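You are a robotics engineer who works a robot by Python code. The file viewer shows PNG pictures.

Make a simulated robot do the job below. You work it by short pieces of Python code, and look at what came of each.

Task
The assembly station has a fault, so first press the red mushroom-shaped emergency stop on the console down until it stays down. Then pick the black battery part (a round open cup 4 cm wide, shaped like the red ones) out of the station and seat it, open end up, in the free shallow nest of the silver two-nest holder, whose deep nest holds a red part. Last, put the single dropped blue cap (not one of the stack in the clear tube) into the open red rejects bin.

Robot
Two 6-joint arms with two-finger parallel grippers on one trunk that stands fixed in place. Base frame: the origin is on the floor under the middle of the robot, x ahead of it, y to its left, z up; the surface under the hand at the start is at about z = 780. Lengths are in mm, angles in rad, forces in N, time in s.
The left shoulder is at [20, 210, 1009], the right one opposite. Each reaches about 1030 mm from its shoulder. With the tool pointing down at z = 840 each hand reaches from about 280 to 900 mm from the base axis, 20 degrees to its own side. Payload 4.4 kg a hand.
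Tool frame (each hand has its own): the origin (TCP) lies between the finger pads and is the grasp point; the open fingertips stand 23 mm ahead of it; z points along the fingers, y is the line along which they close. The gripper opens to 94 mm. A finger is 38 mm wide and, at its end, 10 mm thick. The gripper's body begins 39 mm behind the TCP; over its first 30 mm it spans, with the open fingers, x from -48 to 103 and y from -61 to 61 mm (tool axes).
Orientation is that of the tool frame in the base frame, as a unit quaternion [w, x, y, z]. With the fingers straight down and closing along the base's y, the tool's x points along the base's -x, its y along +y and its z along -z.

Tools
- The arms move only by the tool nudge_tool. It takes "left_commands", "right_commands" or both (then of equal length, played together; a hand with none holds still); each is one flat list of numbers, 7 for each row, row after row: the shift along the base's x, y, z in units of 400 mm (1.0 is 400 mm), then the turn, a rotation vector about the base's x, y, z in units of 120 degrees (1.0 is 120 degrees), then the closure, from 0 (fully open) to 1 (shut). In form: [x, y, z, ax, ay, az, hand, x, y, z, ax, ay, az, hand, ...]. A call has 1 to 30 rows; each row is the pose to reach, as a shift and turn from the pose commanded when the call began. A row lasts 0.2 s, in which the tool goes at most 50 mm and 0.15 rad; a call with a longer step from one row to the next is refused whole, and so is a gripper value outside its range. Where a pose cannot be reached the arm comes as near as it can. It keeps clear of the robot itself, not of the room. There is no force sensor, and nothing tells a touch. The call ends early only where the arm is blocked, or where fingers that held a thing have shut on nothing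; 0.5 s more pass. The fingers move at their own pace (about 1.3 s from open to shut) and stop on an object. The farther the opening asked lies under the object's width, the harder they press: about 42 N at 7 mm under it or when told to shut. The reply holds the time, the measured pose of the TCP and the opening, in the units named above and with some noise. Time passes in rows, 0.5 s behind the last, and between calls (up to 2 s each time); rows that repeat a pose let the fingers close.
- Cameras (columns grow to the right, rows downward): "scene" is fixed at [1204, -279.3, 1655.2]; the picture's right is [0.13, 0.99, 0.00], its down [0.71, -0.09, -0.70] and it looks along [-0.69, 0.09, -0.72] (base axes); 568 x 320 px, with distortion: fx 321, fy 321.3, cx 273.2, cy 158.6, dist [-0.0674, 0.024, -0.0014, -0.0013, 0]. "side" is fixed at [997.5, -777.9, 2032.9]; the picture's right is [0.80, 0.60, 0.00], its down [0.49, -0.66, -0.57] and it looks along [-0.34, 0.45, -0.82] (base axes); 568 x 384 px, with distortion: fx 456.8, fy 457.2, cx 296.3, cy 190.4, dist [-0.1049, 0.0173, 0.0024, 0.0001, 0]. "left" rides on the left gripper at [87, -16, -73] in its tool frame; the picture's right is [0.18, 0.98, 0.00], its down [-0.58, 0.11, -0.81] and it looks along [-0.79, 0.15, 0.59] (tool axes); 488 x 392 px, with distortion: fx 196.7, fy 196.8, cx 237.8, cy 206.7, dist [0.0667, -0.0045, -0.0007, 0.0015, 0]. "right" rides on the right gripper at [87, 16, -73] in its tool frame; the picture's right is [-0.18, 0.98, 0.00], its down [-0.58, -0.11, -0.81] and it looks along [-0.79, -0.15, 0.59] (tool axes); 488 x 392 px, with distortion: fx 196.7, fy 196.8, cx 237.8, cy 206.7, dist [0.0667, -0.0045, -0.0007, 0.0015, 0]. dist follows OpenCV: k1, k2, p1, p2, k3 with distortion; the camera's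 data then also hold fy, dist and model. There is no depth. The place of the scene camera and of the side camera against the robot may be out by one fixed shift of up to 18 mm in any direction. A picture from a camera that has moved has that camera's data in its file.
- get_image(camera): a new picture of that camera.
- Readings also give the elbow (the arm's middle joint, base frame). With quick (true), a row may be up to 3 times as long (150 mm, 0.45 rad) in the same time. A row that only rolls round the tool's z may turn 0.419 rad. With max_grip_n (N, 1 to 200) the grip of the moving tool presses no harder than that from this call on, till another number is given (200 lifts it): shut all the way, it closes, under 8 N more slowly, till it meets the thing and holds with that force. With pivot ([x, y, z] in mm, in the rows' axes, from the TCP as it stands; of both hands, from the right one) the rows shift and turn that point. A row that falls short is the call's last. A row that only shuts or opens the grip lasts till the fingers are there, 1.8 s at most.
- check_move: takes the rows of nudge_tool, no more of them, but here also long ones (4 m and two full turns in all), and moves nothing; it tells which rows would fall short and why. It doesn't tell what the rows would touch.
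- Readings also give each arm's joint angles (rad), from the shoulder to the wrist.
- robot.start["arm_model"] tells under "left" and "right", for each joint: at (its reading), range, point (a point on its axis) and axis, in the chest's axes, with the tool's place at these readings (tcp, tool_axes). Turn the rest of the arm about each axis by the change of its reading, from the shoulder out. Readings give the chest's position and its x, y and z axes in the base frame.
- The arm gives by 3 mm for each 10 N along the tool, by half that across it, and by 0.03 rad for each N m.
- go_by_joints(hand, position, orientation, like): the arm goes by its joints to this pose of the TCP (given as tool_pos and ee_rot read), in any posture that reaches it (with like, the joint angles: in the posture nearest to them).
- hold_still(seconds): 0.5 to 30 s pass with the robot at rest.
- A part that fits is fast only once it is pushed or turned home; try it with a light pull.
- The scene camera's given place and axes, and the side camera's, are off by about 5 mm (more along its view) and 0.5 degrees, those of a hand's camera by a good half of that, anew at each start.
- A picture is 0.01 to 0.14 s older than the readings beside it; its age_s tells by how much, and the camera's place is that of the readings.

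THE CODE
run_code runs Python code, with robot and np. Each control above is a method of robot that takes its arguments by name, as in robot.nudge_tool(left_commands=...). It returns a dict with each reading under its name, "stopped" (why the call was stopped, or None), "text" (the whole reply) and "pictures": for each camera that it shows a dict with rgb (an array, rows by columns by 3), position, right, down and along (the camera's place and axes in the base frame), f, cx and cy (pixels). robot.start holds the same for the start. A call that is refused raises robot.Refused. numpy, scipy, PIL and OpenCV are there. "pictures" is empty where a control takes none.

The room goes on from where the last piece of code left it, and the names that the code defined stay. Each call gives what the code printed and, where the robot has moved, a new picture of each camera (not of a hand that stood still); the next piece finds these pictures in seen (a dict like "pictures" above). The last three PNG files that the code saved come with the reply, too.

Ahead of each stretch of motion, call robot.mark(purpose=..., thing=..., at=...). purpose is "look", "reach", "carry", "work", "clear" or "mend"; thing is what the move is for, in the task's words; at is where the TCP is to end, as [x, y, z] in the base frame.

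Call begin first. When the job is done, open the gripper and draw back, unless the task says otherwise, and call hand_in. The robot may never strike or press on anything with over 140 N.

Request:
begin()

```text
The code runs in /workdir/runs/start0.
time: 0.0
left_tool_pos: [529.0, 28.1, 1272.4]
left_ee_rot: [0.001, 0.207, 0.978, 0.0]
left_finger_gap: 94.0
left_joint angles: [-0.677, 0.419, 0.0, 1.468, -0.272, 1.48, 0.314]
left_elbow: [196.3, 215.2, 1442.7]
right_tool_pos: [470.7, -533.9, 1283.2]
right_ee_rot: [0.001, 0.207, 0.978, 0.0]
right_finger_gap: 93.8
right_joint angles: [0.183, 0.131, 0.0, 1.405, -0.344, 1.539, 0.232]
right_elbow: [120.5, -382.0, 1431.5]
chest position: [0.7, -0.2, 1009.3]
chest axes: [[1.0, 0.0, 0.0], [0.0, 1.0, 0.0], [0.0, 0.0, 1.0]]
at 0 s; pictures: scene, right, left, side
```

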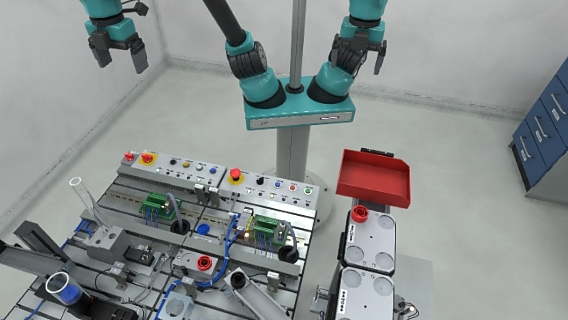

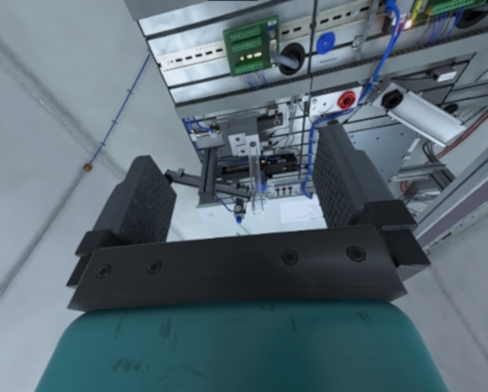

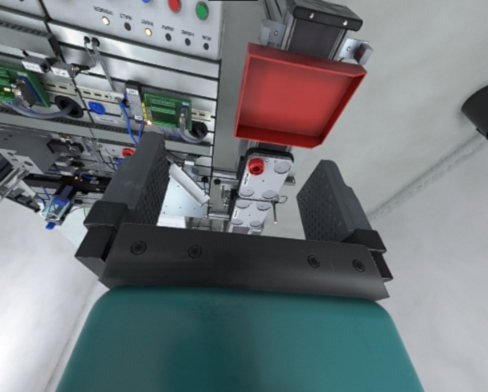

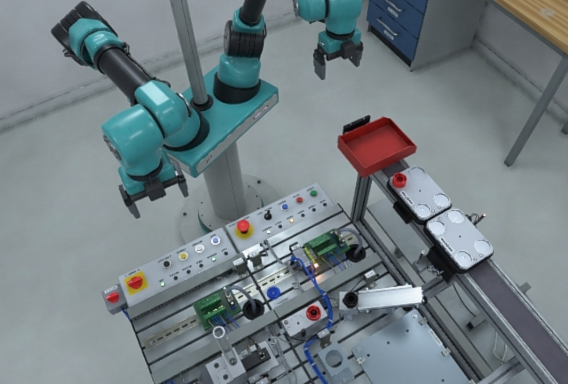

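```python
import cv2, os
from PIL import Image
S=robot.start
print(S.keys())
P=S['pictures']
for k,v in P.items():
    print(k,{a:(b if a!='rgb' else b.shape) for a,b in v.items()})
print(S['arm_model'])
def crop(p,box,s,fn):
    im=p['rgb'] if isinstance(p,dict) else p
    x0,y0,x1,y1=box
    c=cv2.resize(im[y0:y1,x0:x1],None,fx=s,fy=s,interpolation=cv2.INTER_CUBIC)
    Image.fromarray(c).save(fn)
crop(P['scene'],(90,130,430,320),4,'a.png')
crop(P['side'],(90,170,440,384),4,'b.png')
crop(P['right'],(130,0,488,240),4,'c.png')
```

```text
dict_keys(['stopped', 'text', 'time', 'left_tool_pos', 'left_ee_rot', 'left_finger_gap', 'left_joint angles', 'left_elbow', 'right_tool_pos', 'right_ee_rot', 'right_finger_gap', 'right_joint angles', 'right_elbow', 'chest position', 'chest axes', 'pictures', 'arm_model'])
scene {'position': array([1204. , -279.3, 1655.2]), 'right': array([0.1262, 0.992 , 0.    ]), 'down': array([ 0.7122, -0.0906, -0.6961]), 'along': array([-0.6905,  0.0878, -0.7179]), 'f': 321.0, 'cx': 273.2, 'cy': 158.6, 'fy': 321.3, 'dist': array([-0.0674,  0.024 , -0.0014, -0.0013,  0.    ]), 'model': 'radial', 'age_s': 0.027, 'rgb': (320, 568, 3)}
right {'position': array([ 396.8, -484.4, 1355.9]), 'right': array([5.668e-01, 8.238e-01, 7.000e-04]), 'down': array([ 0.4854, -0.3348,  0.8077]), 'along': array([ 0.6656, -0.4575, -0.5897]), 'f': 196.7, 'cx': 237.8, 'cy': 206.7, 'fy': 196.8, 'dist': array([ 0.0667, -0.0045, -0.0007,  0.0015,  0.    ]), 'model': 'radial', 'age_s': 0.035, 'rgb': (392, 488, 3)}
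left {'position': array([ 442.1,   47.8, 1347. ]), 'right': array([ 2.305e-01,  9.731e-01, -7.000e-04]), 'down': array([ 0.5749, -0.1357,  0.8068]), 'along': array([ 0.785 , -0.1863, -0.5907]), 'f': 196.7, 'cx': 237.8, 'cy': 206.7, 'fy': 196.8, 'dist': array([ 0.0667, -0.0045, -0.0007,  0.0015,  0.    ]), 'model': 'radial', 'age_s': 0.034, 'rgb': (392, 488, 3)}
side {'position': array([ 997.5, -777.9, 2032.9]), 'right': array([0.7996, 0.6006, 0.    ]), 'down': array([ 0.4941, -0.6578, -0.5685]), 'along': array([-0.3414,  0.4545, -0.8227]), 'f': 456.8, 'cx': 296.3, 'cy': 190.4, 'fy': 457.2, 'dist': array([-1.049e-01,  1.730e-02,  2.400e-03,  1.000e-04,  0.000e+00]), 'model': 'radial', 'age_s': 0.035, 'rgb': (384, 568, 3)}
{'left': {'at': [-0.67701, 0.41888, 0.0, 1.46835, -0.27245, 1.48074, 0.31486], 'range': [[-2.25147, 2.25147], [-1.46608, 2.05949], [0.0, 0.0], [0.03491, 2.56563], [-2.86234, 2.86234], [-2.00713, 2.00713], [-3.00197, 3.00197]], 'point': [[20.0, 148.4, -167.7], [20.0, 209.6, 0.0], [64.5, 220.0, 132.6], [197.5, 216.4, 434.5], [295.2, 143.3, 463.4], [529.0, 28.1, 441.3], [529.2, 28.1, 371.3]], 'axis': [[0.0, 0.3429, 0.9394], [0.6264, 0.7322, -0.2673], [0.0, 0.0, 0.0], [0.6264, 0.7322, -0.2673], [-0.7408, 0.6659, 0.0881], [0.6686, 0.7436, 0.0008], [-0.002, 0.0006, 1.0]], 'slides': [False, False, False, False, False, False, False], 'tcp': [529.4, 28.0, 264.3], 'tool_axes': [[-0.9142, 0.4054, -0.0021], [0.4054, 0.9142, 0.0002], [0.002, -0.0006, -1.0]]}, 'right': {'at': [0.18361, 0.13142, 0.0, 1.40464, -0.34366, 1.53955, 0.23248], 'range': [[-2.25147, 2.25147], [-1.46608, 2.05949], [0.0, 0.0], [0.03491, 2.56563], [-2.86234, 2.86234], [-2.00713, 2.00713], [-3.00197, 3.00197]], 'point': [[20.0, -148.4, -167.7], [20.0, -209.6, 0.0], [38.1, -260.5, 129.5], [120.2, -384.2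, 424.0], [235.3, -419.8, 459.1], [469.8, -535.4, 451.5], [469.9, -535.4, 381.5]], 'axis': [[0.0, 0.3429, -0.9394], [0.1826, 0.9236, 0.3371], [0.0, 0.0, 0.0], [0.1826, 0.9236, 0.3371], [0.9826, -0.1833, -0.03], [0.1834, 0.983, 0.0004], [0.0013, 0.0002, -1.0]], 'slides': [False, False, False, False, False, False, False], 'tcp': [470.0, -535.3, 274.5], 'tool_axes': [[-0.9144, 0.4049, -0.0011], [0.4049, 0.9144, 0.0007], [0.0013, 0.0002, -1.0]]}}
at 0 s; pictures: a.png, b.png, c.png
```

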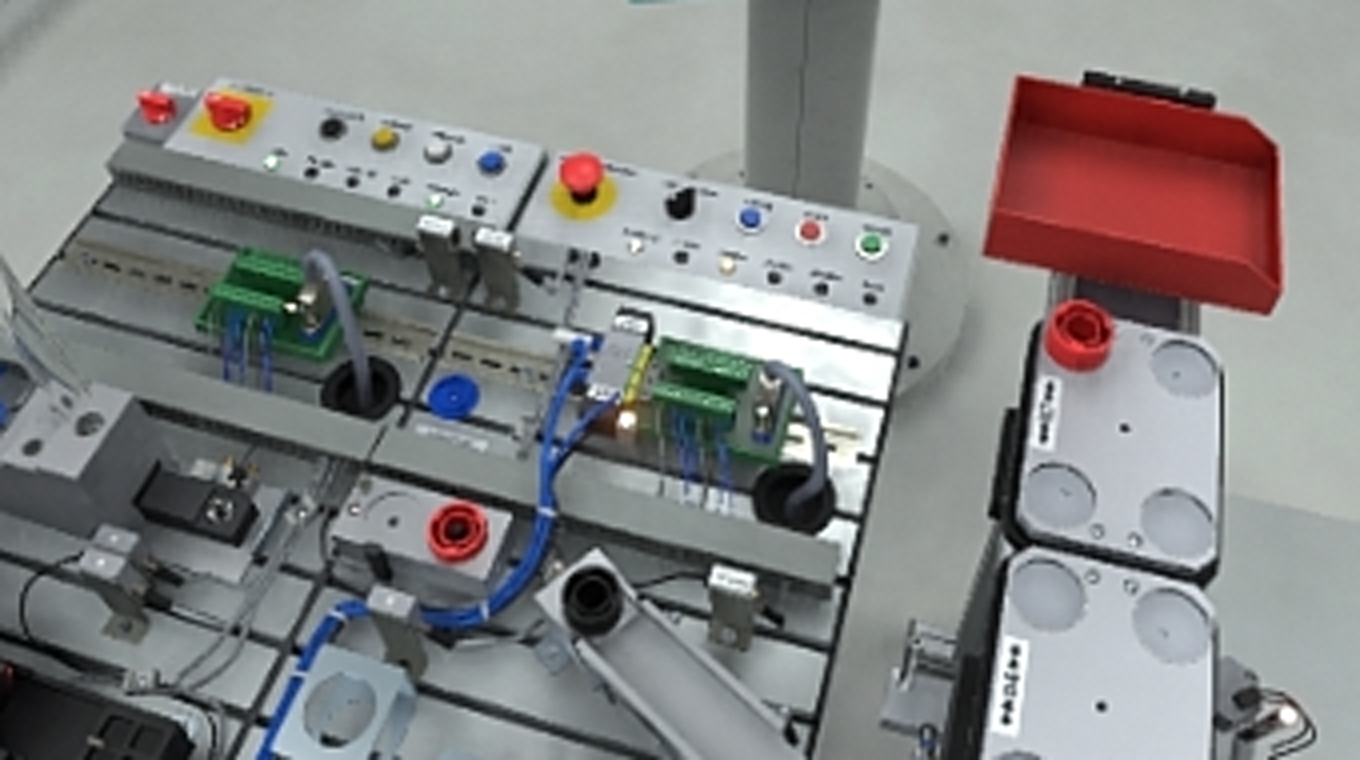

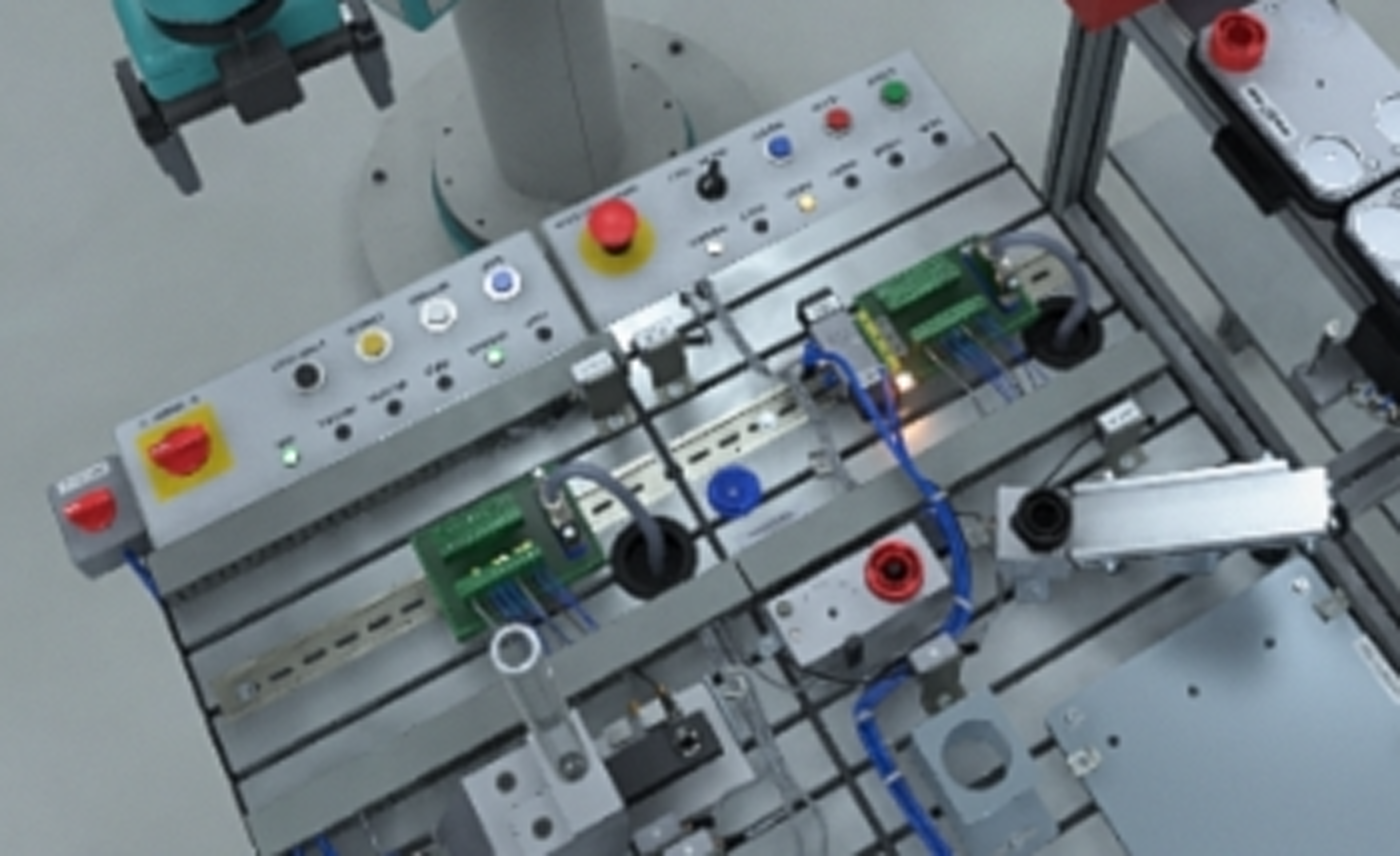

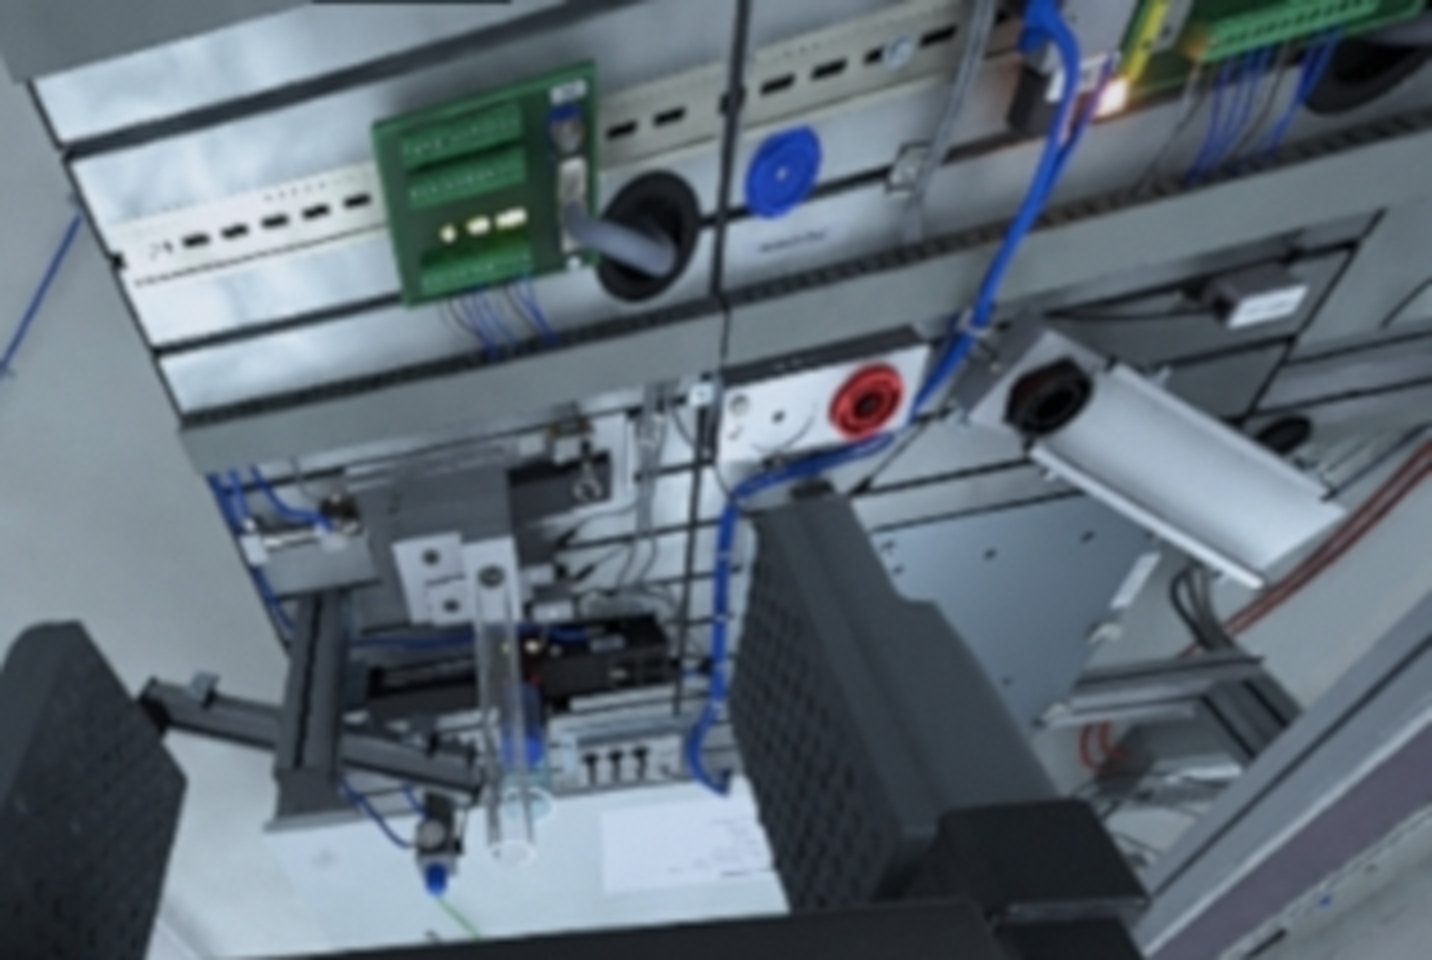

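```python
def grab(cam,n=6):
    ps=[]
    for i in range(n):
        r=robot.get_image(camera=cam)
        ps.append(r['pictures'][cam])
    p=dict(ps[-1])
    p['rgb']=np.mean([q['rgb'].astype(float) for q in ps],0).round().astype(np.uint8)
    for k in ['position','right','down','along']:
        p[k]=np.mean([q[k] for q in ps],0)
    return p
def Km(p): return np.array([[p['f'],0,p['cx']],[0,p['fy'],p['cy']],[0,0,1.]])
def Rm(p): return np.array([p['right'],p['down'],p['along']])
def ray(p,uv):
    n=cv2.undistortPointsIter(np.array([[uv]],float),Km(p),np.array(p['dist']),None,None,(3,50,1e-9))[0,0]
    d=Rm(p).T@np.array([n[0],n[1],1]);return np.array(p['position'],float),d/np.linalg.norm(d)
def proj(p,X):
    X=np.atleast_2d(np.array(X,float))
    c=(X-p['position'])@Rm(p).T
    return cv2.projectPoints(c,np.zeros(3),np.zeros(3),Km(p),np.array(p['dist']))[0][:,0]
def onz(p,uv,z):
    o,d=ray(p,uv);return o+d*(z-o[2])/d[2]
def tri(obs):
    A=np.zeros((3,3));b=np.zeros(3)
    for p,uv in obs:
        o,d=ray(p,uv);M=np.eye(3)-np.outer(d,d);A+=M;b+=M@o
    X=np.linalg.solve(A,b)
    return X,[np.round(proj(p,X)[0]-uv,1) for p,uv in obs]
def zoom(p,box,s,fn=None,pts=None,grid=10,gamma=1.0):
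    im=p['rgb'] if isinstance(p,dict) else p
    x0,y0,x1,y1=box
    c=cv2.resize(im[y0:y1,x0:x1],None,fx=s,fy=s,interpolation=cv2.INTER_CUBIC)
    if gamma!=1: c=(255*(c/255.)**gamma).astype(np.uint8)
    c=np.ascontiguousarray(c)
    if grid:
        for x in range((x0//grid+1)*grid,x1,grid):
            X=int((x-x0+.5)*s);cv2.line(c,(X,0),(X,8),(255,255,0),1);cv2.putText(c,str(x),(X-12,20),0,.4,(255,255,0),1)
        for y in range((y0//grid+1)*grid,y1,grid):
            Y=int((y-y0+.5)*s);cv2.line(c,(0,Y),(8,Y),(255,255,0),1);cv2.putText(c,str(y),(10,Y+4),0,.4,(255,255,0),1)
    if pts is not None:
        for u,v in pts:
            cv2.circle(c,(int(round((u-x0+.5)*s-.5)),int(round((v-y0+.5)*s-.5))),1,(0,255,0),-1)
    if fn: Image.fromarray(c).save(fn)
    return c
np.set_printoptions(precision=3,suppress=True)
P0={c:grab(c) for c in ['scene','side','left','right']}
zoom(P0['scene'],(160,200,300,320),9,'a.png')
zoom(P0['side'],(255,265,385,360),10,'b.png')
zoom(P0['left'],(0,0,380,240),4,'c.png',grid=20)
```

```text
at 0 s; pictures: a.png, b.png, c.png
```

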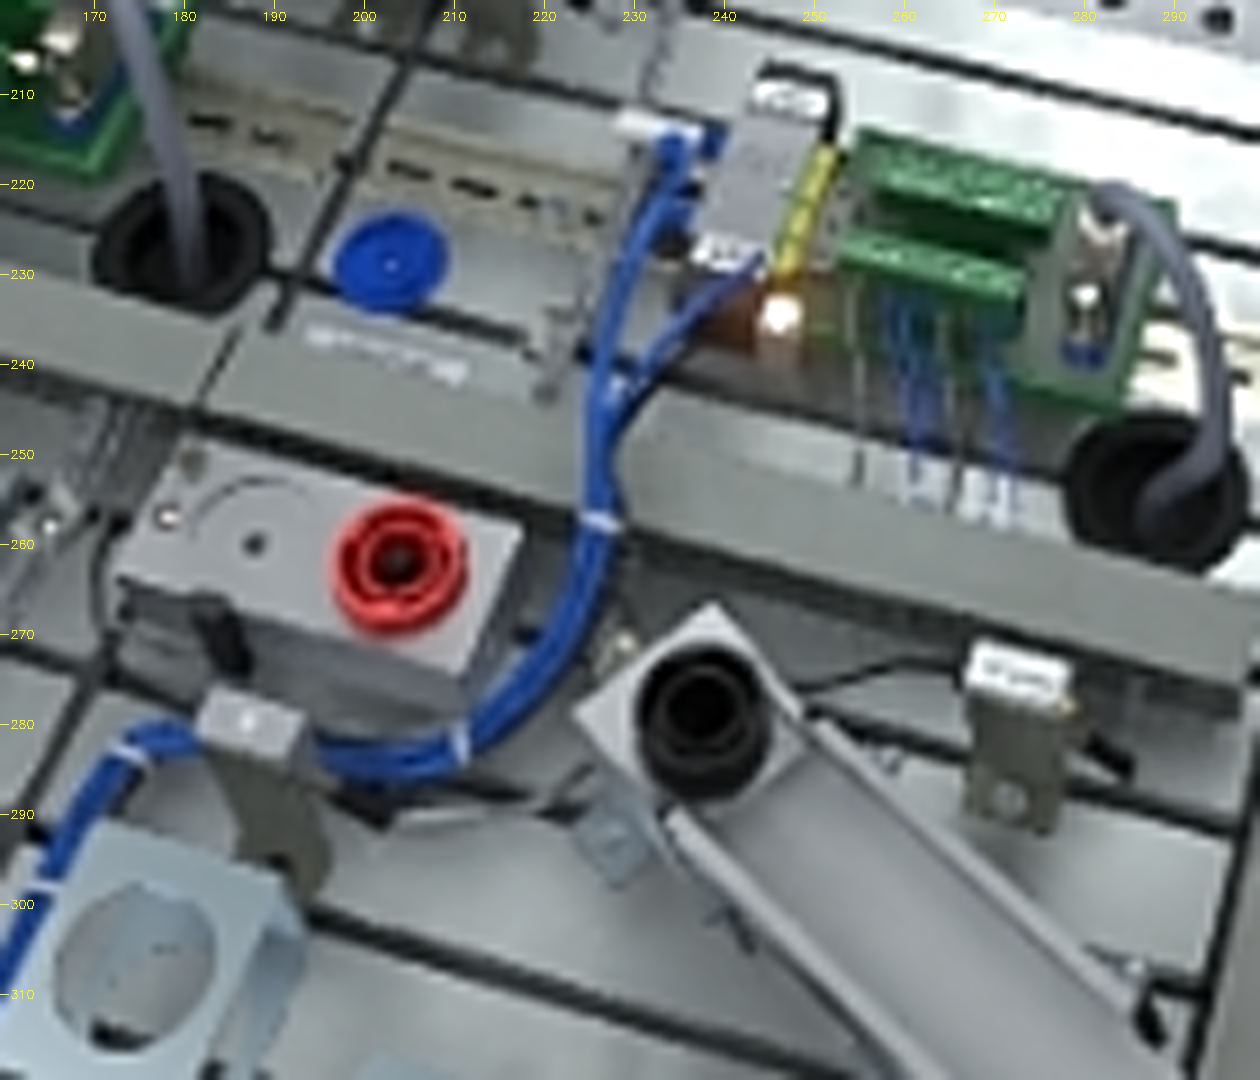

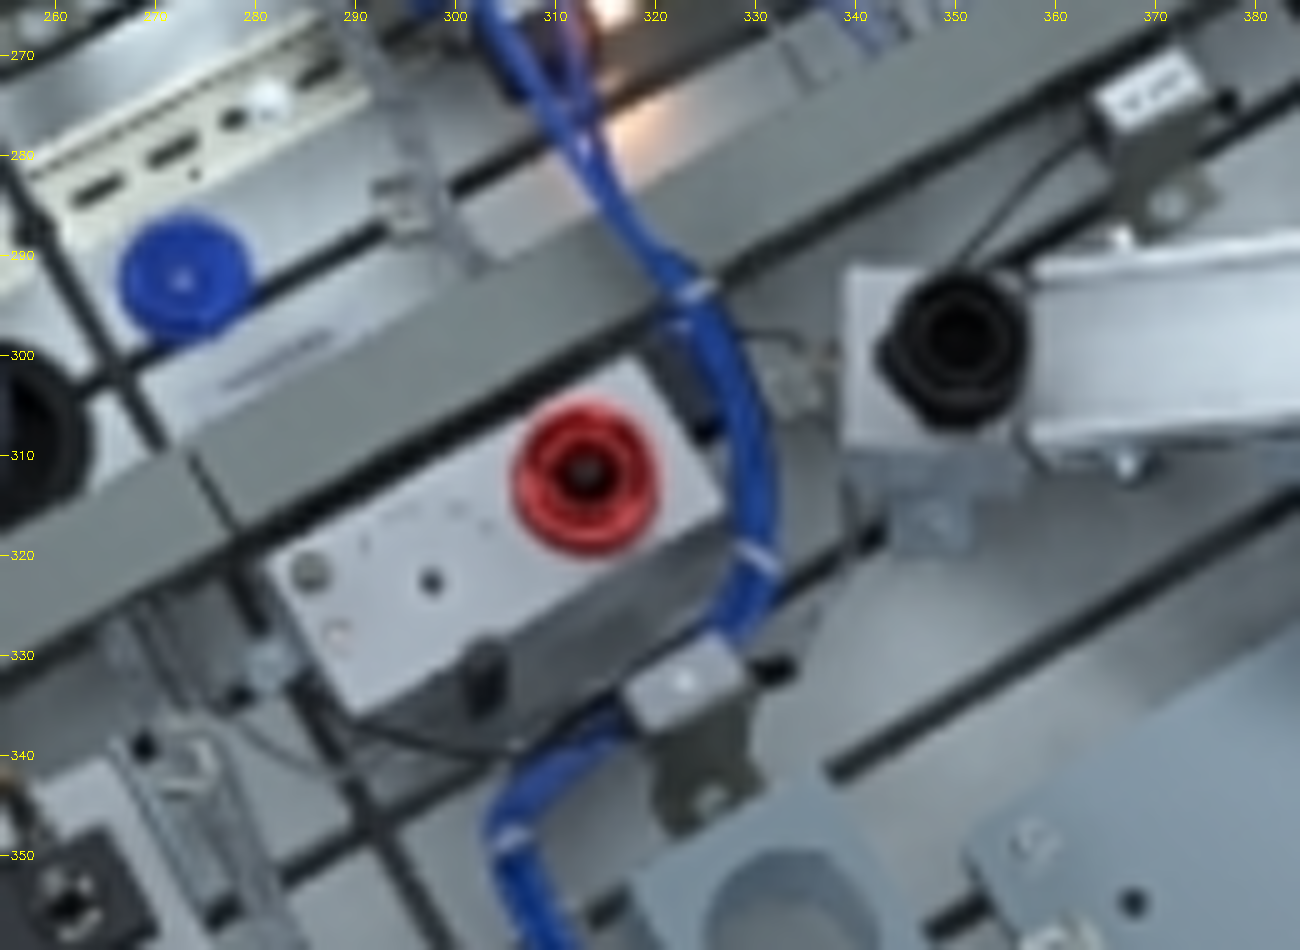

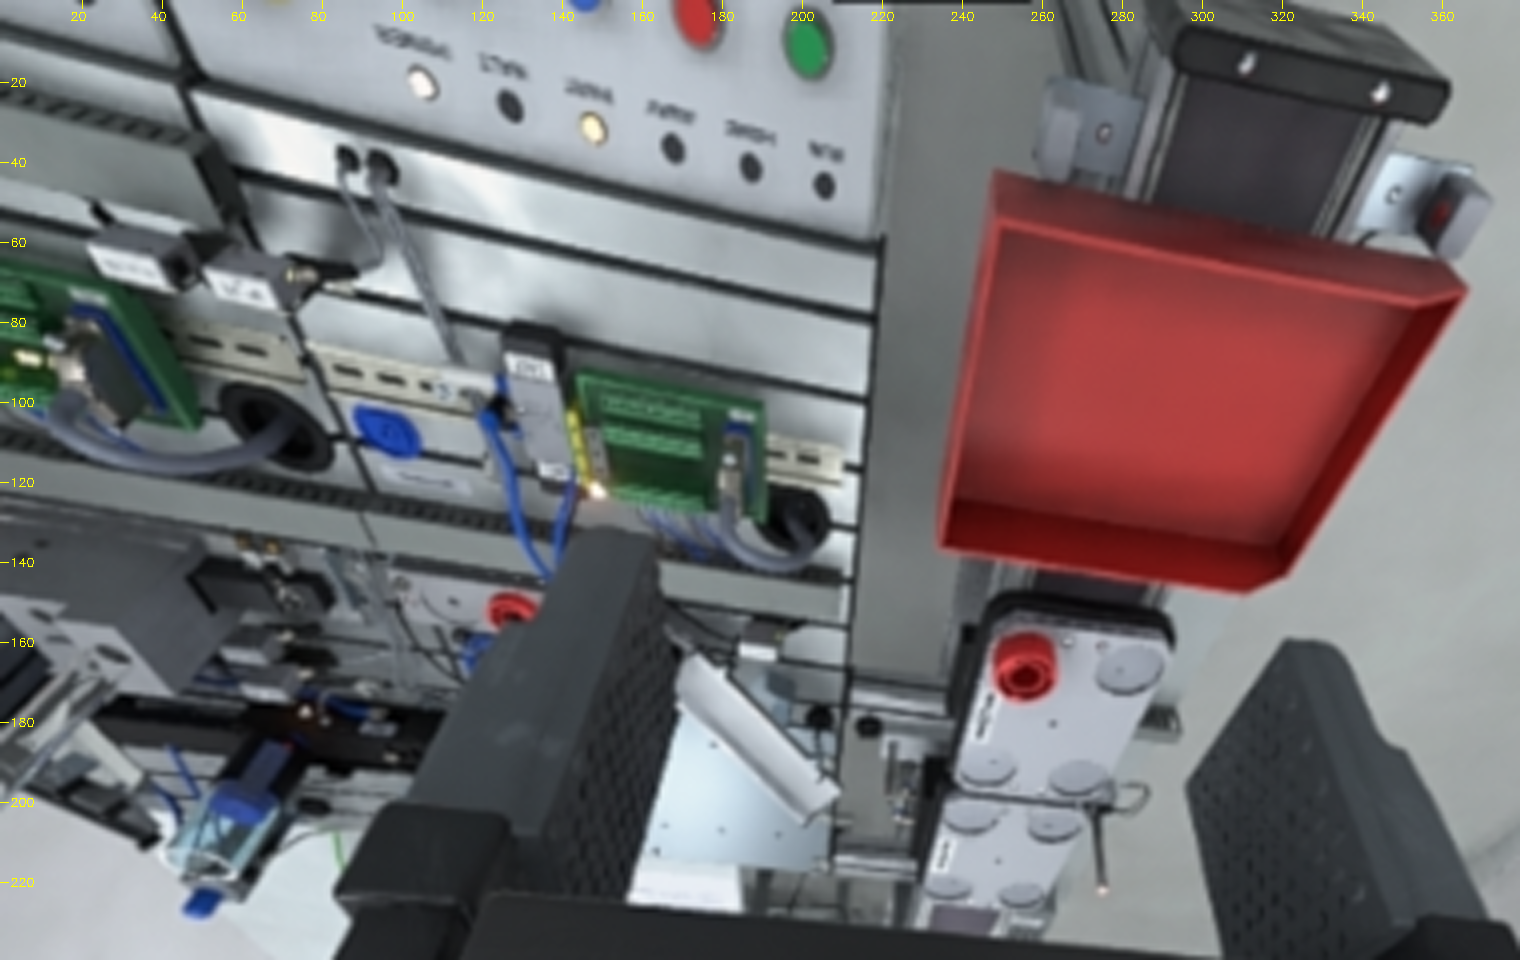

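```python
zoom(P0['right'],(290,0,470,160),8,'a.png')
zoom(P0['scene'],(210,135,430,235),7,'b.png')
zoom(P0['side'],(220,105,440,255),7,'c.png')
```

```text
at 0 s; pictures: a.png, b.png, c.png
```

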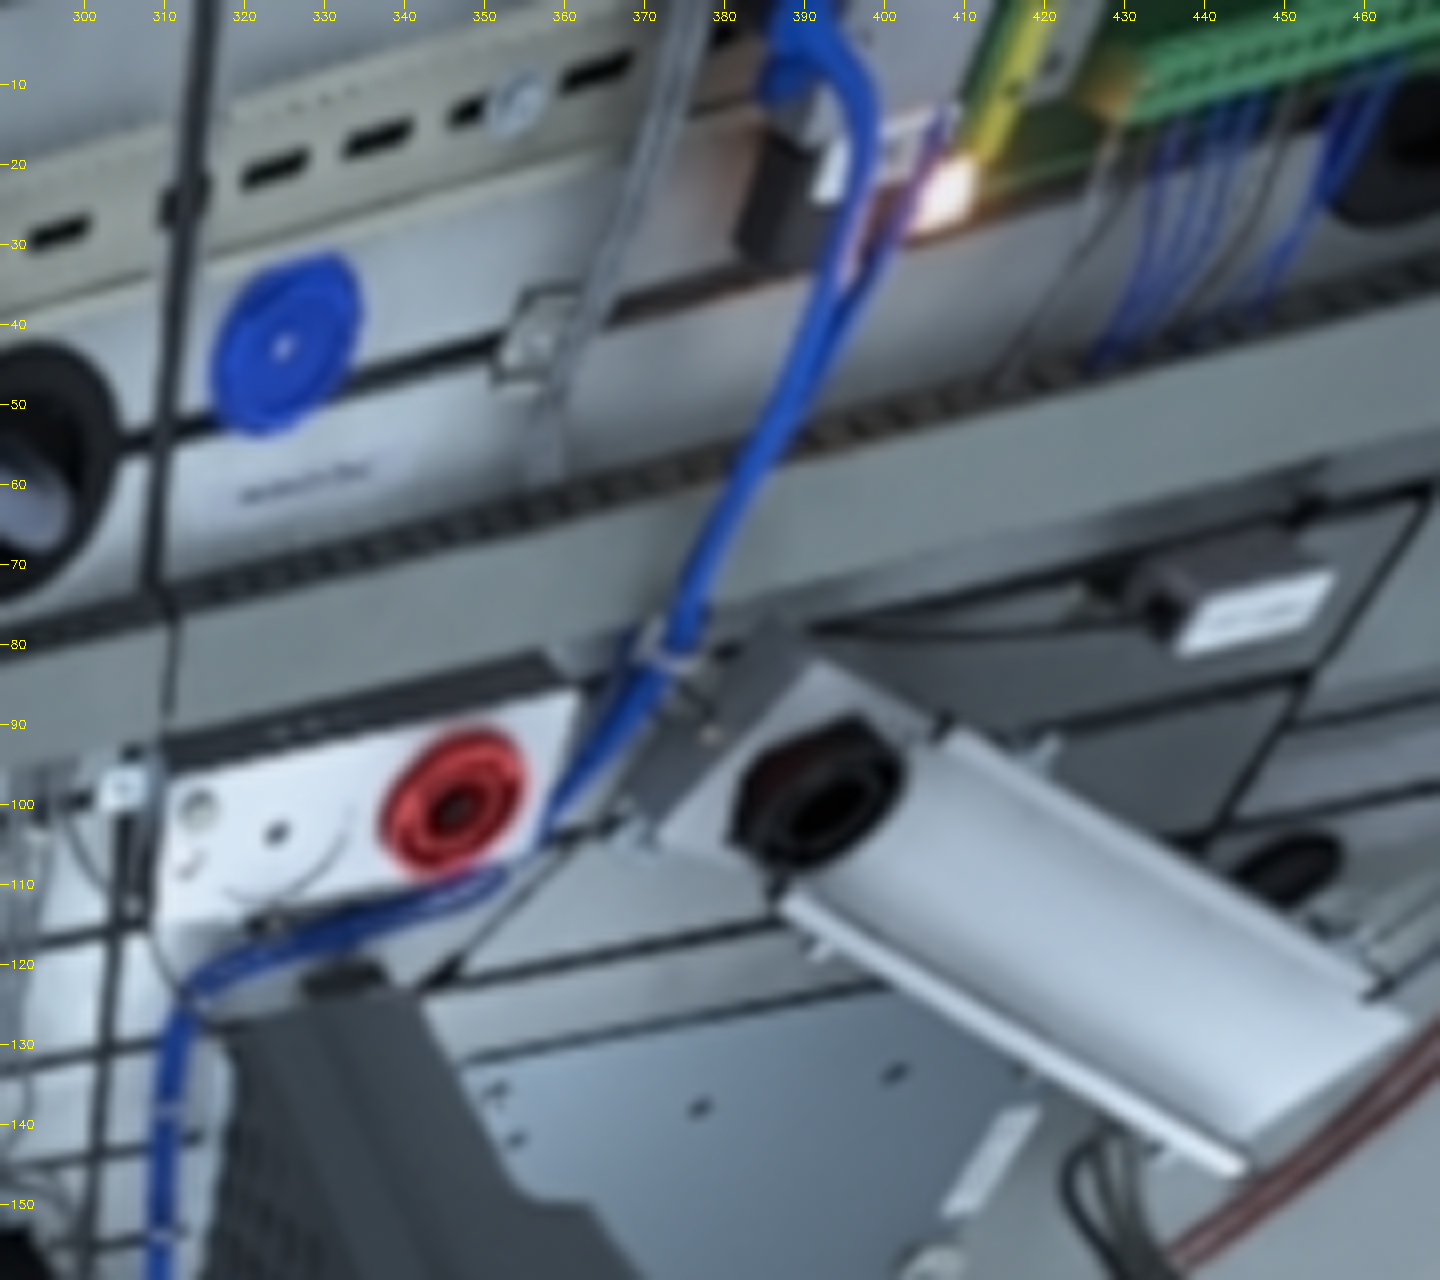

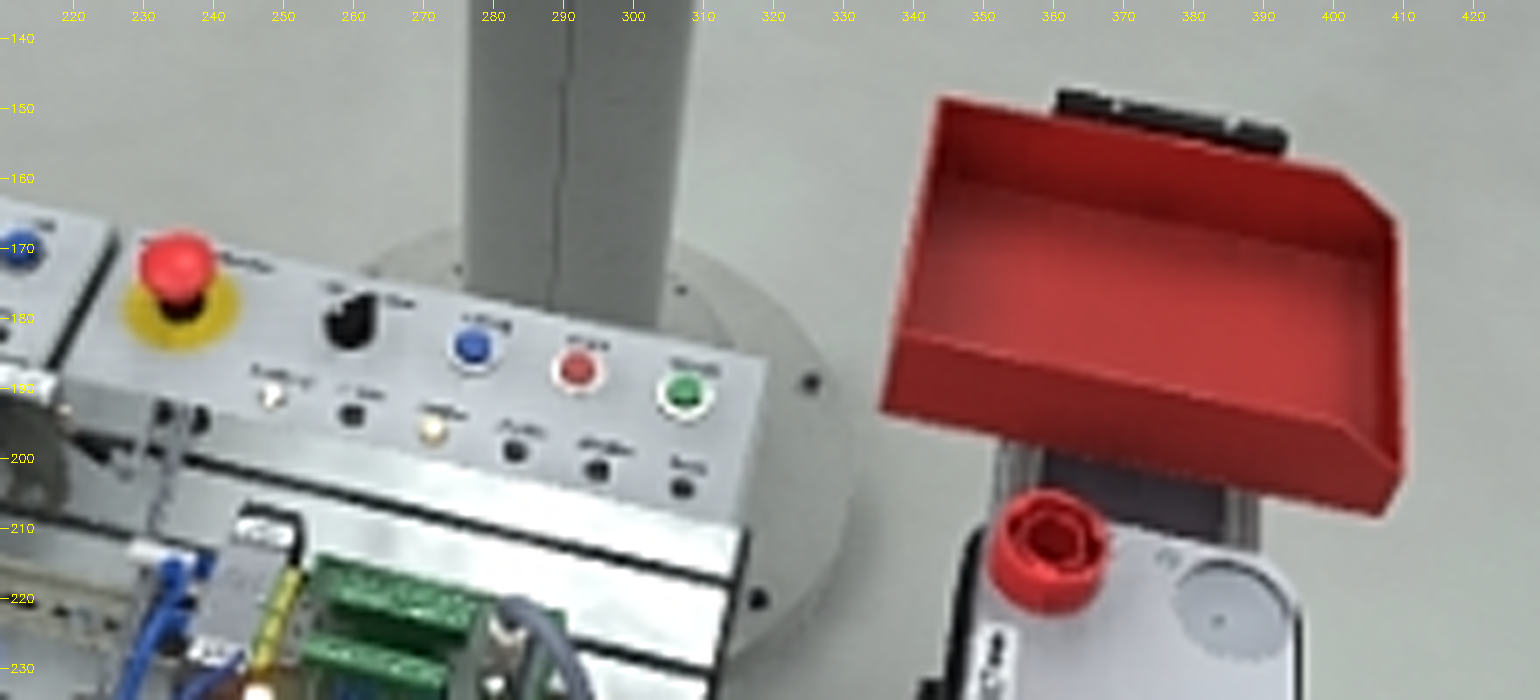

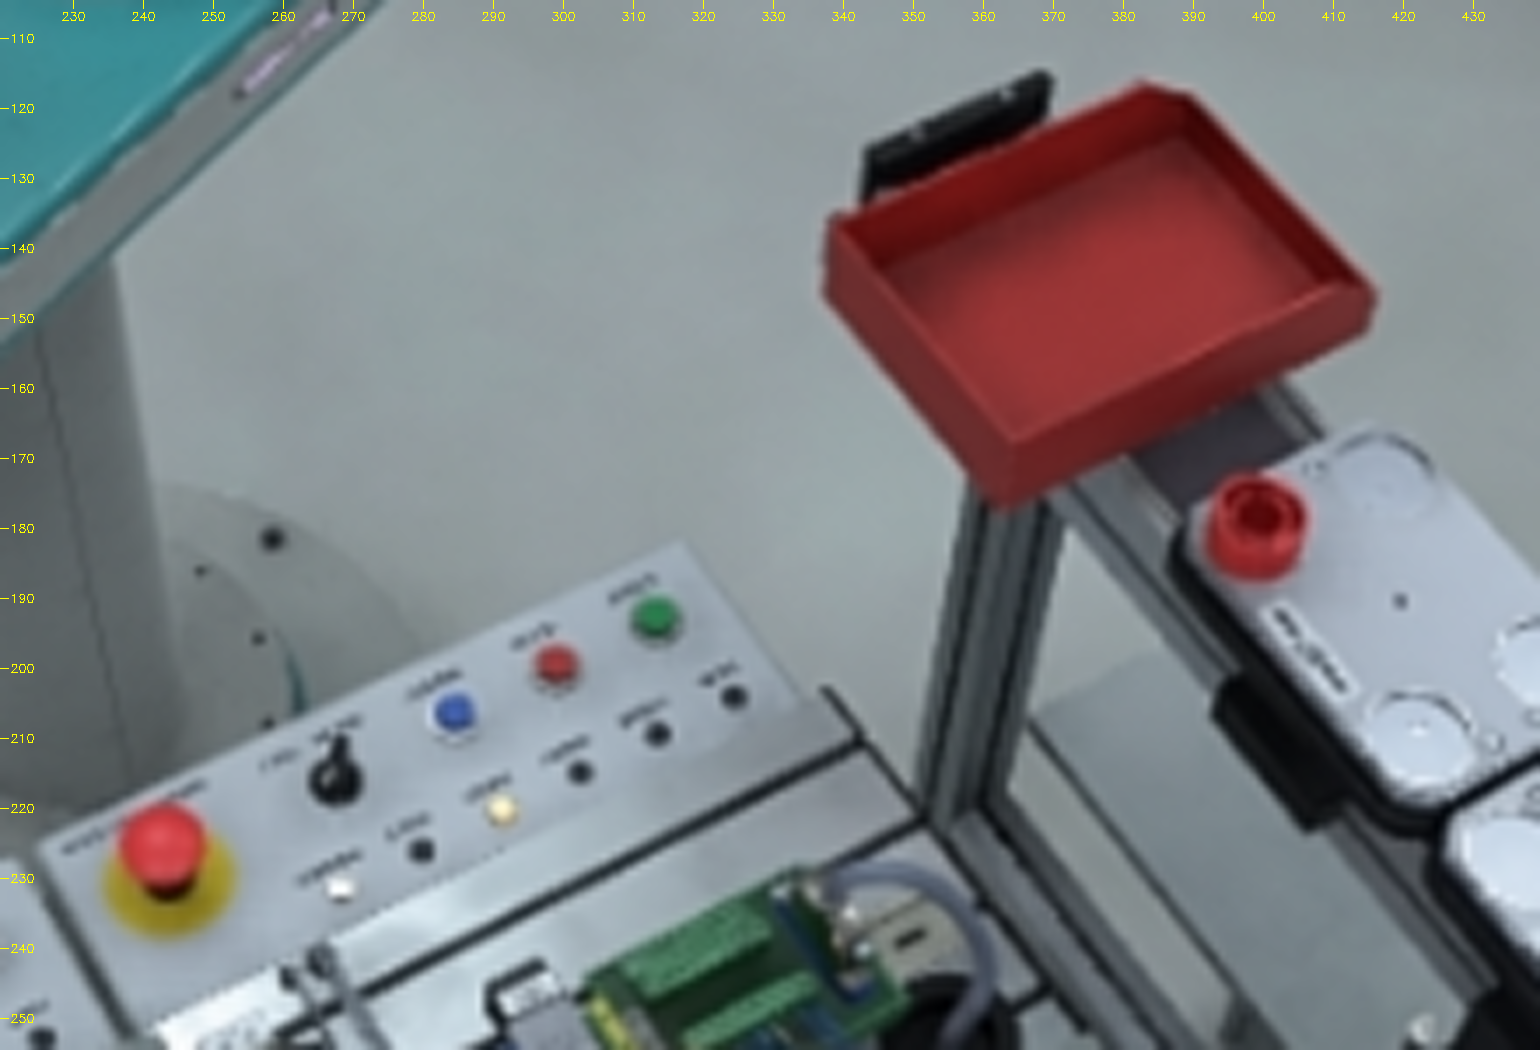

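```python
from scipy.spatial.transform import Rotation as Ro
from scipy.optimize import least_squares
def Z(x0,y0,s): return lambda X,Y:(x0+(X+.5)/s-.5,y0+(Y+.5)/s-.5)
sc1,sd1,r1,l1,sc2,sd2,sc0=Z(160,200,9),Z(255,265,10),Z(290,0,8),Z(0,0,4),Z(210,135,7),Z(220,105,7),Z(90,130,4)
sd0=Z(90,170,4)
L={
'cap':dict(scene=sc1(391,264),side=sd1(183,280),right=r1(284,346),left=l1(390,432)),
'nest':dict(scene=sc1(254,543),side=sd1(432,582),right=r1(277,833),left=l1(453,602)),
'hc1':dict(scene=sc1(522,530),side=sd1(630,357),right=r1(580,688)),
'hc2':dict(scene=sc1(463,674),side=sd1(724,507)),
'hc3':dict(scene=sc1(115,575),side=sd1(355,716)),
'hc4':dict(scene=sc1(187,440),side=sd1(265,566),right=r1(165,778)),
'screw':dict(scene=sc1(192,461),side=sd1(311,573),right=r1(198,809)),
'red':dict(scene=sc1(399,560),side=sd1(587,475),right=r1(455,806)),
'black':dict(scene=sc1(703,708),side=sd1(960,338),right=r1(830,803)),
'pc1':dict(scene=sc1(712,603),side=sd1(846,267),right=r1(818,660)),
'pc2':dict(scene=sc1(573,712),side=sd1(842,447),right=r1(655,835)),
'tie1':dict(scene=sc1(600,520),side=sd1(693,291),right=r1(672,660)),
'tie2':dict(scene=sc1(460,745),side=sd1(757,560)),
'tie3':dict(scene=sc1(125,752),side=sd1(510,838)),
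'led':dict(scene=sc1(779,314),side=sd1(610,5),right=r1(943,195),left=l1(596,490)),
'sens':dict(scene=sc1(248,720),side=sd1(683,682)),
'l1':dict(scene=sc2(271,396),side=sd2(340,887),left=l1(422,82)),
'l2':dict(scene=sc2(352,414),side=sd2(421,850),left=l1(510,105)),
'l3':dict(scene=sc2(433,430),side=sd2(501,809),left=l1(593,128)),
'l4':dict(scene=sc2(515,451),side=sd2(580,772),left=l1(673,148)),
'l5':dict(scene=sc2(597,470),side=sd2(657,734),left=l1(751,167)),
'l6':dict(scene=sc2(682,488),side=sd2(733,697),left=l1(824,185)),
'green':dict(scene=sc2(685,390),side=sd2(655,617),left=l1(808,47)),
'estop':dict(scene=sc2(178,266),side=sd2(162,843)),
'yellow':dict(scene=sc2(181,306),side=sd2(170,882)),
'bin1':dict(scene=sc2(938,98),side=sd2(833,215),left=l1(998,218)),
'bin2':dict(scene=sc2(898,330),side=sd2(1012,443),left=l1(940,548)),
'bin3':dict(scene=sc2(1340,172),side=sd2(1143,82),left=l1(1420,303)),
'bin4':dict(scene=sc2(1340,424),side=sd2(1332,283),left=l1(1250,594)),
'binb2':dict(scene=sc2(880,410),side=sd2(1000,512)),
'pal':dict(scene=sc0(1124,428),side=sd2(1400,600),left=l1(1052,723)),
'gl1':dict(scene=sc0(271,161),side=sd0(290,455)),
'gl2':dict(scene=sc0(435,201),side=sd0(495,355)),
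}
def adj(p,v):
    q=dict(p);R=Ro.from_rotvec(v[3:]).as_matrix()
    q['position']=p['position']+v[:3]
    for k in['right','down','along']:q[k]=R@p[k]
    return q
cams=['scene','side','left','right'];names=list(L)
X0=np.array([tri([(P0[c],uv) for c,uv in L[n].items()])[0] for n in names])
def res(v):
    Q={c:adj(P0[c],v[6*i:6*i+6]) for i,c in enumerate(cams)}
    X=v[24:].reshape(-1,3);r=[]
    for n,x in zip(names,X):
        for c,uv in L[n].items(): r+=list((proj(Q[c],x)[0]-uv)/0.35)
    for i,c in enumerate(cams):
        sp,sr=(10,.009) if i<2 else (2.5,.005)
        r+=list(v[6*i:6*i+3]/sp)+list(v[6*i+3:6*i+6]/sr)
    return np.array(r)
sol=least_squares(res,np.r_[np.zeros(24),X0.ravel()],x_scale='jac',loss='soft_l1')
print(sol.x[:24].reshape(4,6))
Q={c:adj(P0[c],sol.x[6*i:6*i+6]) for i,c in enumerate(cams)}
W={}
for n,x0 in zip(names,X0):
    X,e=tri([(Q[c],uv) for c,uv in L[n].items()]);W[n]=X;print(n,X.round(1),x0.round(0),e)
```

```text
[[ 3.504  5.119  2.933  0.008  0.    -0.01 ]
 [ 2.131 -0.847  2.152  0.     0.001 -0.003]
 [-1.805 -0.785  0.635 -0.003  0.001 -0.   ]
 [ 1.262  0.528 -0.993 -0.    -0.    -0.001]]
cap [ 641.7 -412.7  781.3] [ 642. -417.  781.] [array([-0.,  0.]), array([0.2, 0. ]), array([-0. ,  0.1]), array([-0.4, -0.3])]
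nest [ 758.1 -449.9  810.7] [ 758. -454.  811.] [array([0., 0.]), array([-0.1,  0. ]), array([ 0., -0.]), array([0., 0.])]
hc1 [ 765.3 -365.4  814.1] [ 764. -372.  819.] [array([ 0.1, -0.1]), array([0.2, 0. ]), array([-0.3,  0.1])]
hc2 [ 810.3 -384.8  811.8] [ 815. -395.  833.] [array([-0. ,  0.1]), array([-0., -0.])]
hc3 [ 764.4 -492.3  812.3] [ 771. -501.  833.] [array([ 0. , -0.1]), array([0. , 0.1])]
hc4 [ 718.9 -473.7  810.3] [ 719. -480.  815.] [array([-0.2,  0. ]), array([-0.1,  0.1]), array([ 0.3, -0.3])]
screw [ 731.1 -469.2  817.3] [ 731. -475.  822.] [array([0.1, 0.2]), array([-0.2, -0.1]), array([-0. ,  0.1])]
red [ 775.8 -402.8  821.7] [ 775. -409.  827.] [array([-0. ,  0.2]), array([-0.2, -0.2]), array([-0.1,  0.1])]
black [ 838.1 -311.7  829.8] [ 836. -318.  835.] [array([0.1, 0. ]), array([ 0. , -0.1]), array([-0.3,  0.1])]
pc1 [ 798.5 -307.9  815.2] [ 797. -315.  821.] [array([0. , 0.1]), array([-0.1, -0. ]), array([-0.,  0.])]
pc2 [ 827.9 -351.9  815.7] [ 826. -358.  821.] [array([-0.2, -0. ]), array([ 0.3, -0.1]), array([-0.2, -0.1])]
tie1 [ 769.  -341.8  820.2] [ 768. -348.  825.] [array([-0.4,  0.2]), array([-0.1,  0.2]), array([ 0.8, -0.5])]
tie2 [ 824.8 -387.5  796.1] [ 829. -398.  818.] [array([ 0.1, -0.3]), array([0.1, 0.3])]
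tie3 [ 814.5 -489.7  794.7] [ 820. -498.  816.] [array([ 0. , -0.1]), array([0. , 0.1])]
led [ 696.3 -279.5  810.3] [ 696. -284.  811.] [array([-0.1,  0. ]), array([-0.1, -0.1]), array([-0.1, -0.1]), array([0.2, 0.2])]
sens [ 834.2 -441.9  848.5] [ 838. -451.  868.] [array([-0.1,  0.2]), array([-0.1, -0.1])]
l1 [ 498.3 -257.7  768.9] [ 498. -265.  767.] [array([ 0.2, -0.1]), array([-0. ,  0.3]), array([-0.1,  0. ])]
l2 [ 514.8 -219.1  767.8] [ 515. -226.  766.] [array([-0.,  0.]), array([-0., -0.]), array([-0.1, -0. ])]
l3 [ 531.5 -180.5  769.5] [ 531. -187.  768.] [array([-0. ,  0.1]), array([-0. , -0.1]), array([-0.1, -0. ])]
l4 [ 548.3 -142.1  768.1] [ 548. -149.  767.] [array([-0.1,  0. ]), array([-0.1, -0. ]), array([0.1, 0.1])]
l5 [ 564.8 -103.6  767.6] [ 564. -110.  767.] [array([0.1, 0. ]), array([-0.,  0.]), array([-0.,  0.])]
l6 [581.3 -65.3 768. ] [580. -72. 768.] [array([-0.1,  0.1]), array([-0.1, -0.1]), array([0.2, 0.1])]
green [527.3 -52.8 774.1] [526. -60. 773.] [array([-0.1,  0.3]), array([ 0. , -0.3]), array([-0.1, -0.1])]
estop [ 431.1 -299.   797.4] [ 444. -314.  819.] [array([-0., -0.]), array([-0.,  0.])]
yellow [ 433.  -300.3  767.5] [ 447. -316.  791.] [array([-0.1,  0.2]), array([-0. , -0.2])]
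bin1 [549.9  36.5 992. ] [549.  30. 992.] [array([ 0.4, -0.6]), array([-0.1,  0.8]), array([0.2, 0.1])]
bin2 [675.8 -17.9 990.2] [674. -24. 990.] [array([0. , 0.3]), array([ 0.1, -0.3]), array([-0.4, -0.1])]
bin3 [616.7 190.7 991.9] [614. 182. 995.] [array([-0.2, -0.1]), array([0.2, 0.1]), array([ 0.2, -0.2])]
bin4 [742.1 137.8 990.7] [739. 131. 992.] [array([ 0.1, -0.3]), array([0.2, 0.1]), array([-0.2, -0.2])]
binb2 [676.7 -18.3 942.1] [682. -38. 959.] [array([-0.1,  0.1]), array([ 0. , -0.1])]
pal [839.8  22.  969.9] [837.  16. 971.] [array([-0.3,  0. ]), array([-0.2,  0.1]), array([0.5, 0.2])]
gl1 [ 356.6 -587.5  770.6] [ 373. -597.  795.] [array([ 0. , -0.1]), array([-0. ,  0.1])]
gl2 [ 423.7 -433.3  769.5] [ 438. -446.  793.] [array([ 0.1, -0.2]), array([0. , 0.3])]
at 0 s; pictures: none, as the robot has not moved
```

```python
def q2R(q): return Ro.from_quat([q[1],q[2],q[3],q[0]])
def read(n=8,h='right'):
    rs=[robot.get_image(camera='scene') for i in range(n)]
    ps=np.array([r[h+'_tool_pos'] for r in rs])
    R=Ro.concatenate([q2R(r[h+'_ee_rot']) for r in rs]).mean()
    return ps.mean(0),R,np.mean([r[h+'_finger_gap'] for r in rs]),ps.std(0)
r=robot.get_image(camera='scene');print(r['text'])
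for h in['right','left']:
    a=read(10,h);print(a[0],a[1].as_matrix(),a[2],a[3])
CMD={h:list(read(10,h)[:2])+[0.] for h in['right','left']}
def Rdown(yaw):
    return Ro.from_euler('z',yaw,degrees=True)*Ro.from_matrix(np.diag([-1,1,-1.]))
print((Rdown(-23.9).inv()*CMD['right'][1]).as_rotvec())
def row(h,p,R,g):
    p0,R0,_=CMD[h]
    return list((np.array(p)-p0)/400)+list((R*R0.inv()).as_rotvec()/np.radians(120))+[float(g)]
for p,y in [((431,-299,810),-23.9),((838,-312,835),-23.9),((838,-312,930),-23.9),((838,-312,835),33),((838,-312,930),33),((758,-450,835),33),((758,-450,835),-23.9),((758,-450,835),66),((642,-413,795),-23.9),((645,70,990),-23.9)]:
    print(p,y,robot.check_move(right_commands=row('right',p,Rdown(y),0))['text'])
print('tube',tri([(Q['scene'],(76,182)),(Q['side'],sd0(515,648))]))
```

```text
taken
Traceback (most recent call last):
  File "code5", line 10, in <module>
    a=read(10,h);print(a[0],a[1].as_matrix(),a[2],a[3])
  File "code5", line 5, in read
    ps=np.array([r[h+'_tool_pos'] for r in rs])
                 ~^^^^^^^^^^^^^^^
KeyError: 'right_tool_pos'
at 0 s; pictures: none, as the robot has not moved
```

```python
print(r.keys())
for i in range(4):
    p=robot.get_image(camera='right')['pictures']['right'];print(p['position'],p['along'],p['right'])
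CMD={h:[np.array(S[h+'_tool_pos'],float),q2R(S[h+'_ee_rot']),0.] for h in['right','left']}
def Rdown(yaw):
    return Ro.from_euler('z',yaw,degrees=True)*Ro.from_matrix(np.diag([-1,1,-1.]))
print((Rdown(-23.9).inv()*CMD['right'][1]).as_rotvec())
def row(h,p,R,g):
    p0,R0,_=CMD[h]
    return [float(a) for a in list((np.array(p)-p0)/400)+list((R*R0.inv()).as_rotvec()/np.radians(120))+[float(g)]]
for p,y in [((431,-299,810),-23.9),((838,-312,835),-23.9),((838,-312,930),-23.9),((838,-312,835),33),((838,-312,930),33),((758,-450,835),33),((758,-450,835),-23.9),((758,-450,835),66),((642,-413,795),-23.9),((645,70,990),-23.9)]:
    print(p,y,robot.check_move(right_commands=row('right',p,Rdown(y),0))['text'])
print('tube',tri([(Q['scene'],(76,182)),(Q['side'],sd0(515,648))]))
```

```text
dict_keys(['stopped', 'text', 'taken', 'pictures'])
[ 396.8 -484.4 1355.9] [ 0.666 -0.458 -0.59 ] [0.567 0.824 0.001]
[ 396.8 -484.4 1355.9] [ 0.666 -0.458 -0.59 ] [0.567 0.824 0.001]
[ 396.8 -484.4 1355.9] [ 0.666 -0.458 -0.59 ] [0.567 0.824 0.001]
[ 396.8 -484.4 1355.9] [ 0.666 -0.458 -0.59 ] [0.567 0.824 0.001]
[-0.    -0.002  0.   ]
(431, -299, 810) -23.9 every row is in reach
(838, -312, 835) -23.9 every row is in reach
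(838, -312, 930) -23.9 every row is in reach
(838, -312, 835) 33 every row is in reach
(838, -312, 930) 33 every row is in reach
(758, -450, 835) 33 every row is in reach
(758, -450, 835) -23.9 every row is in reach
(758, -450, 835) 66 every row is in reach
(642, -413, 795) -23.9 every row is in reach
(645, 70, 990) -23.9 right hand would fall short: row 1 (row 1: the arm would meet the other arm; short by 230.0 mm and 0.0 rad; another posture of the arm reaches the last pose)
tube (array([ 700.894, -644.222, 1115.249]), [array([ 0.2, -0.2]), array([0.1, 0.3])])
at 0 s; pictures: scene, side
```

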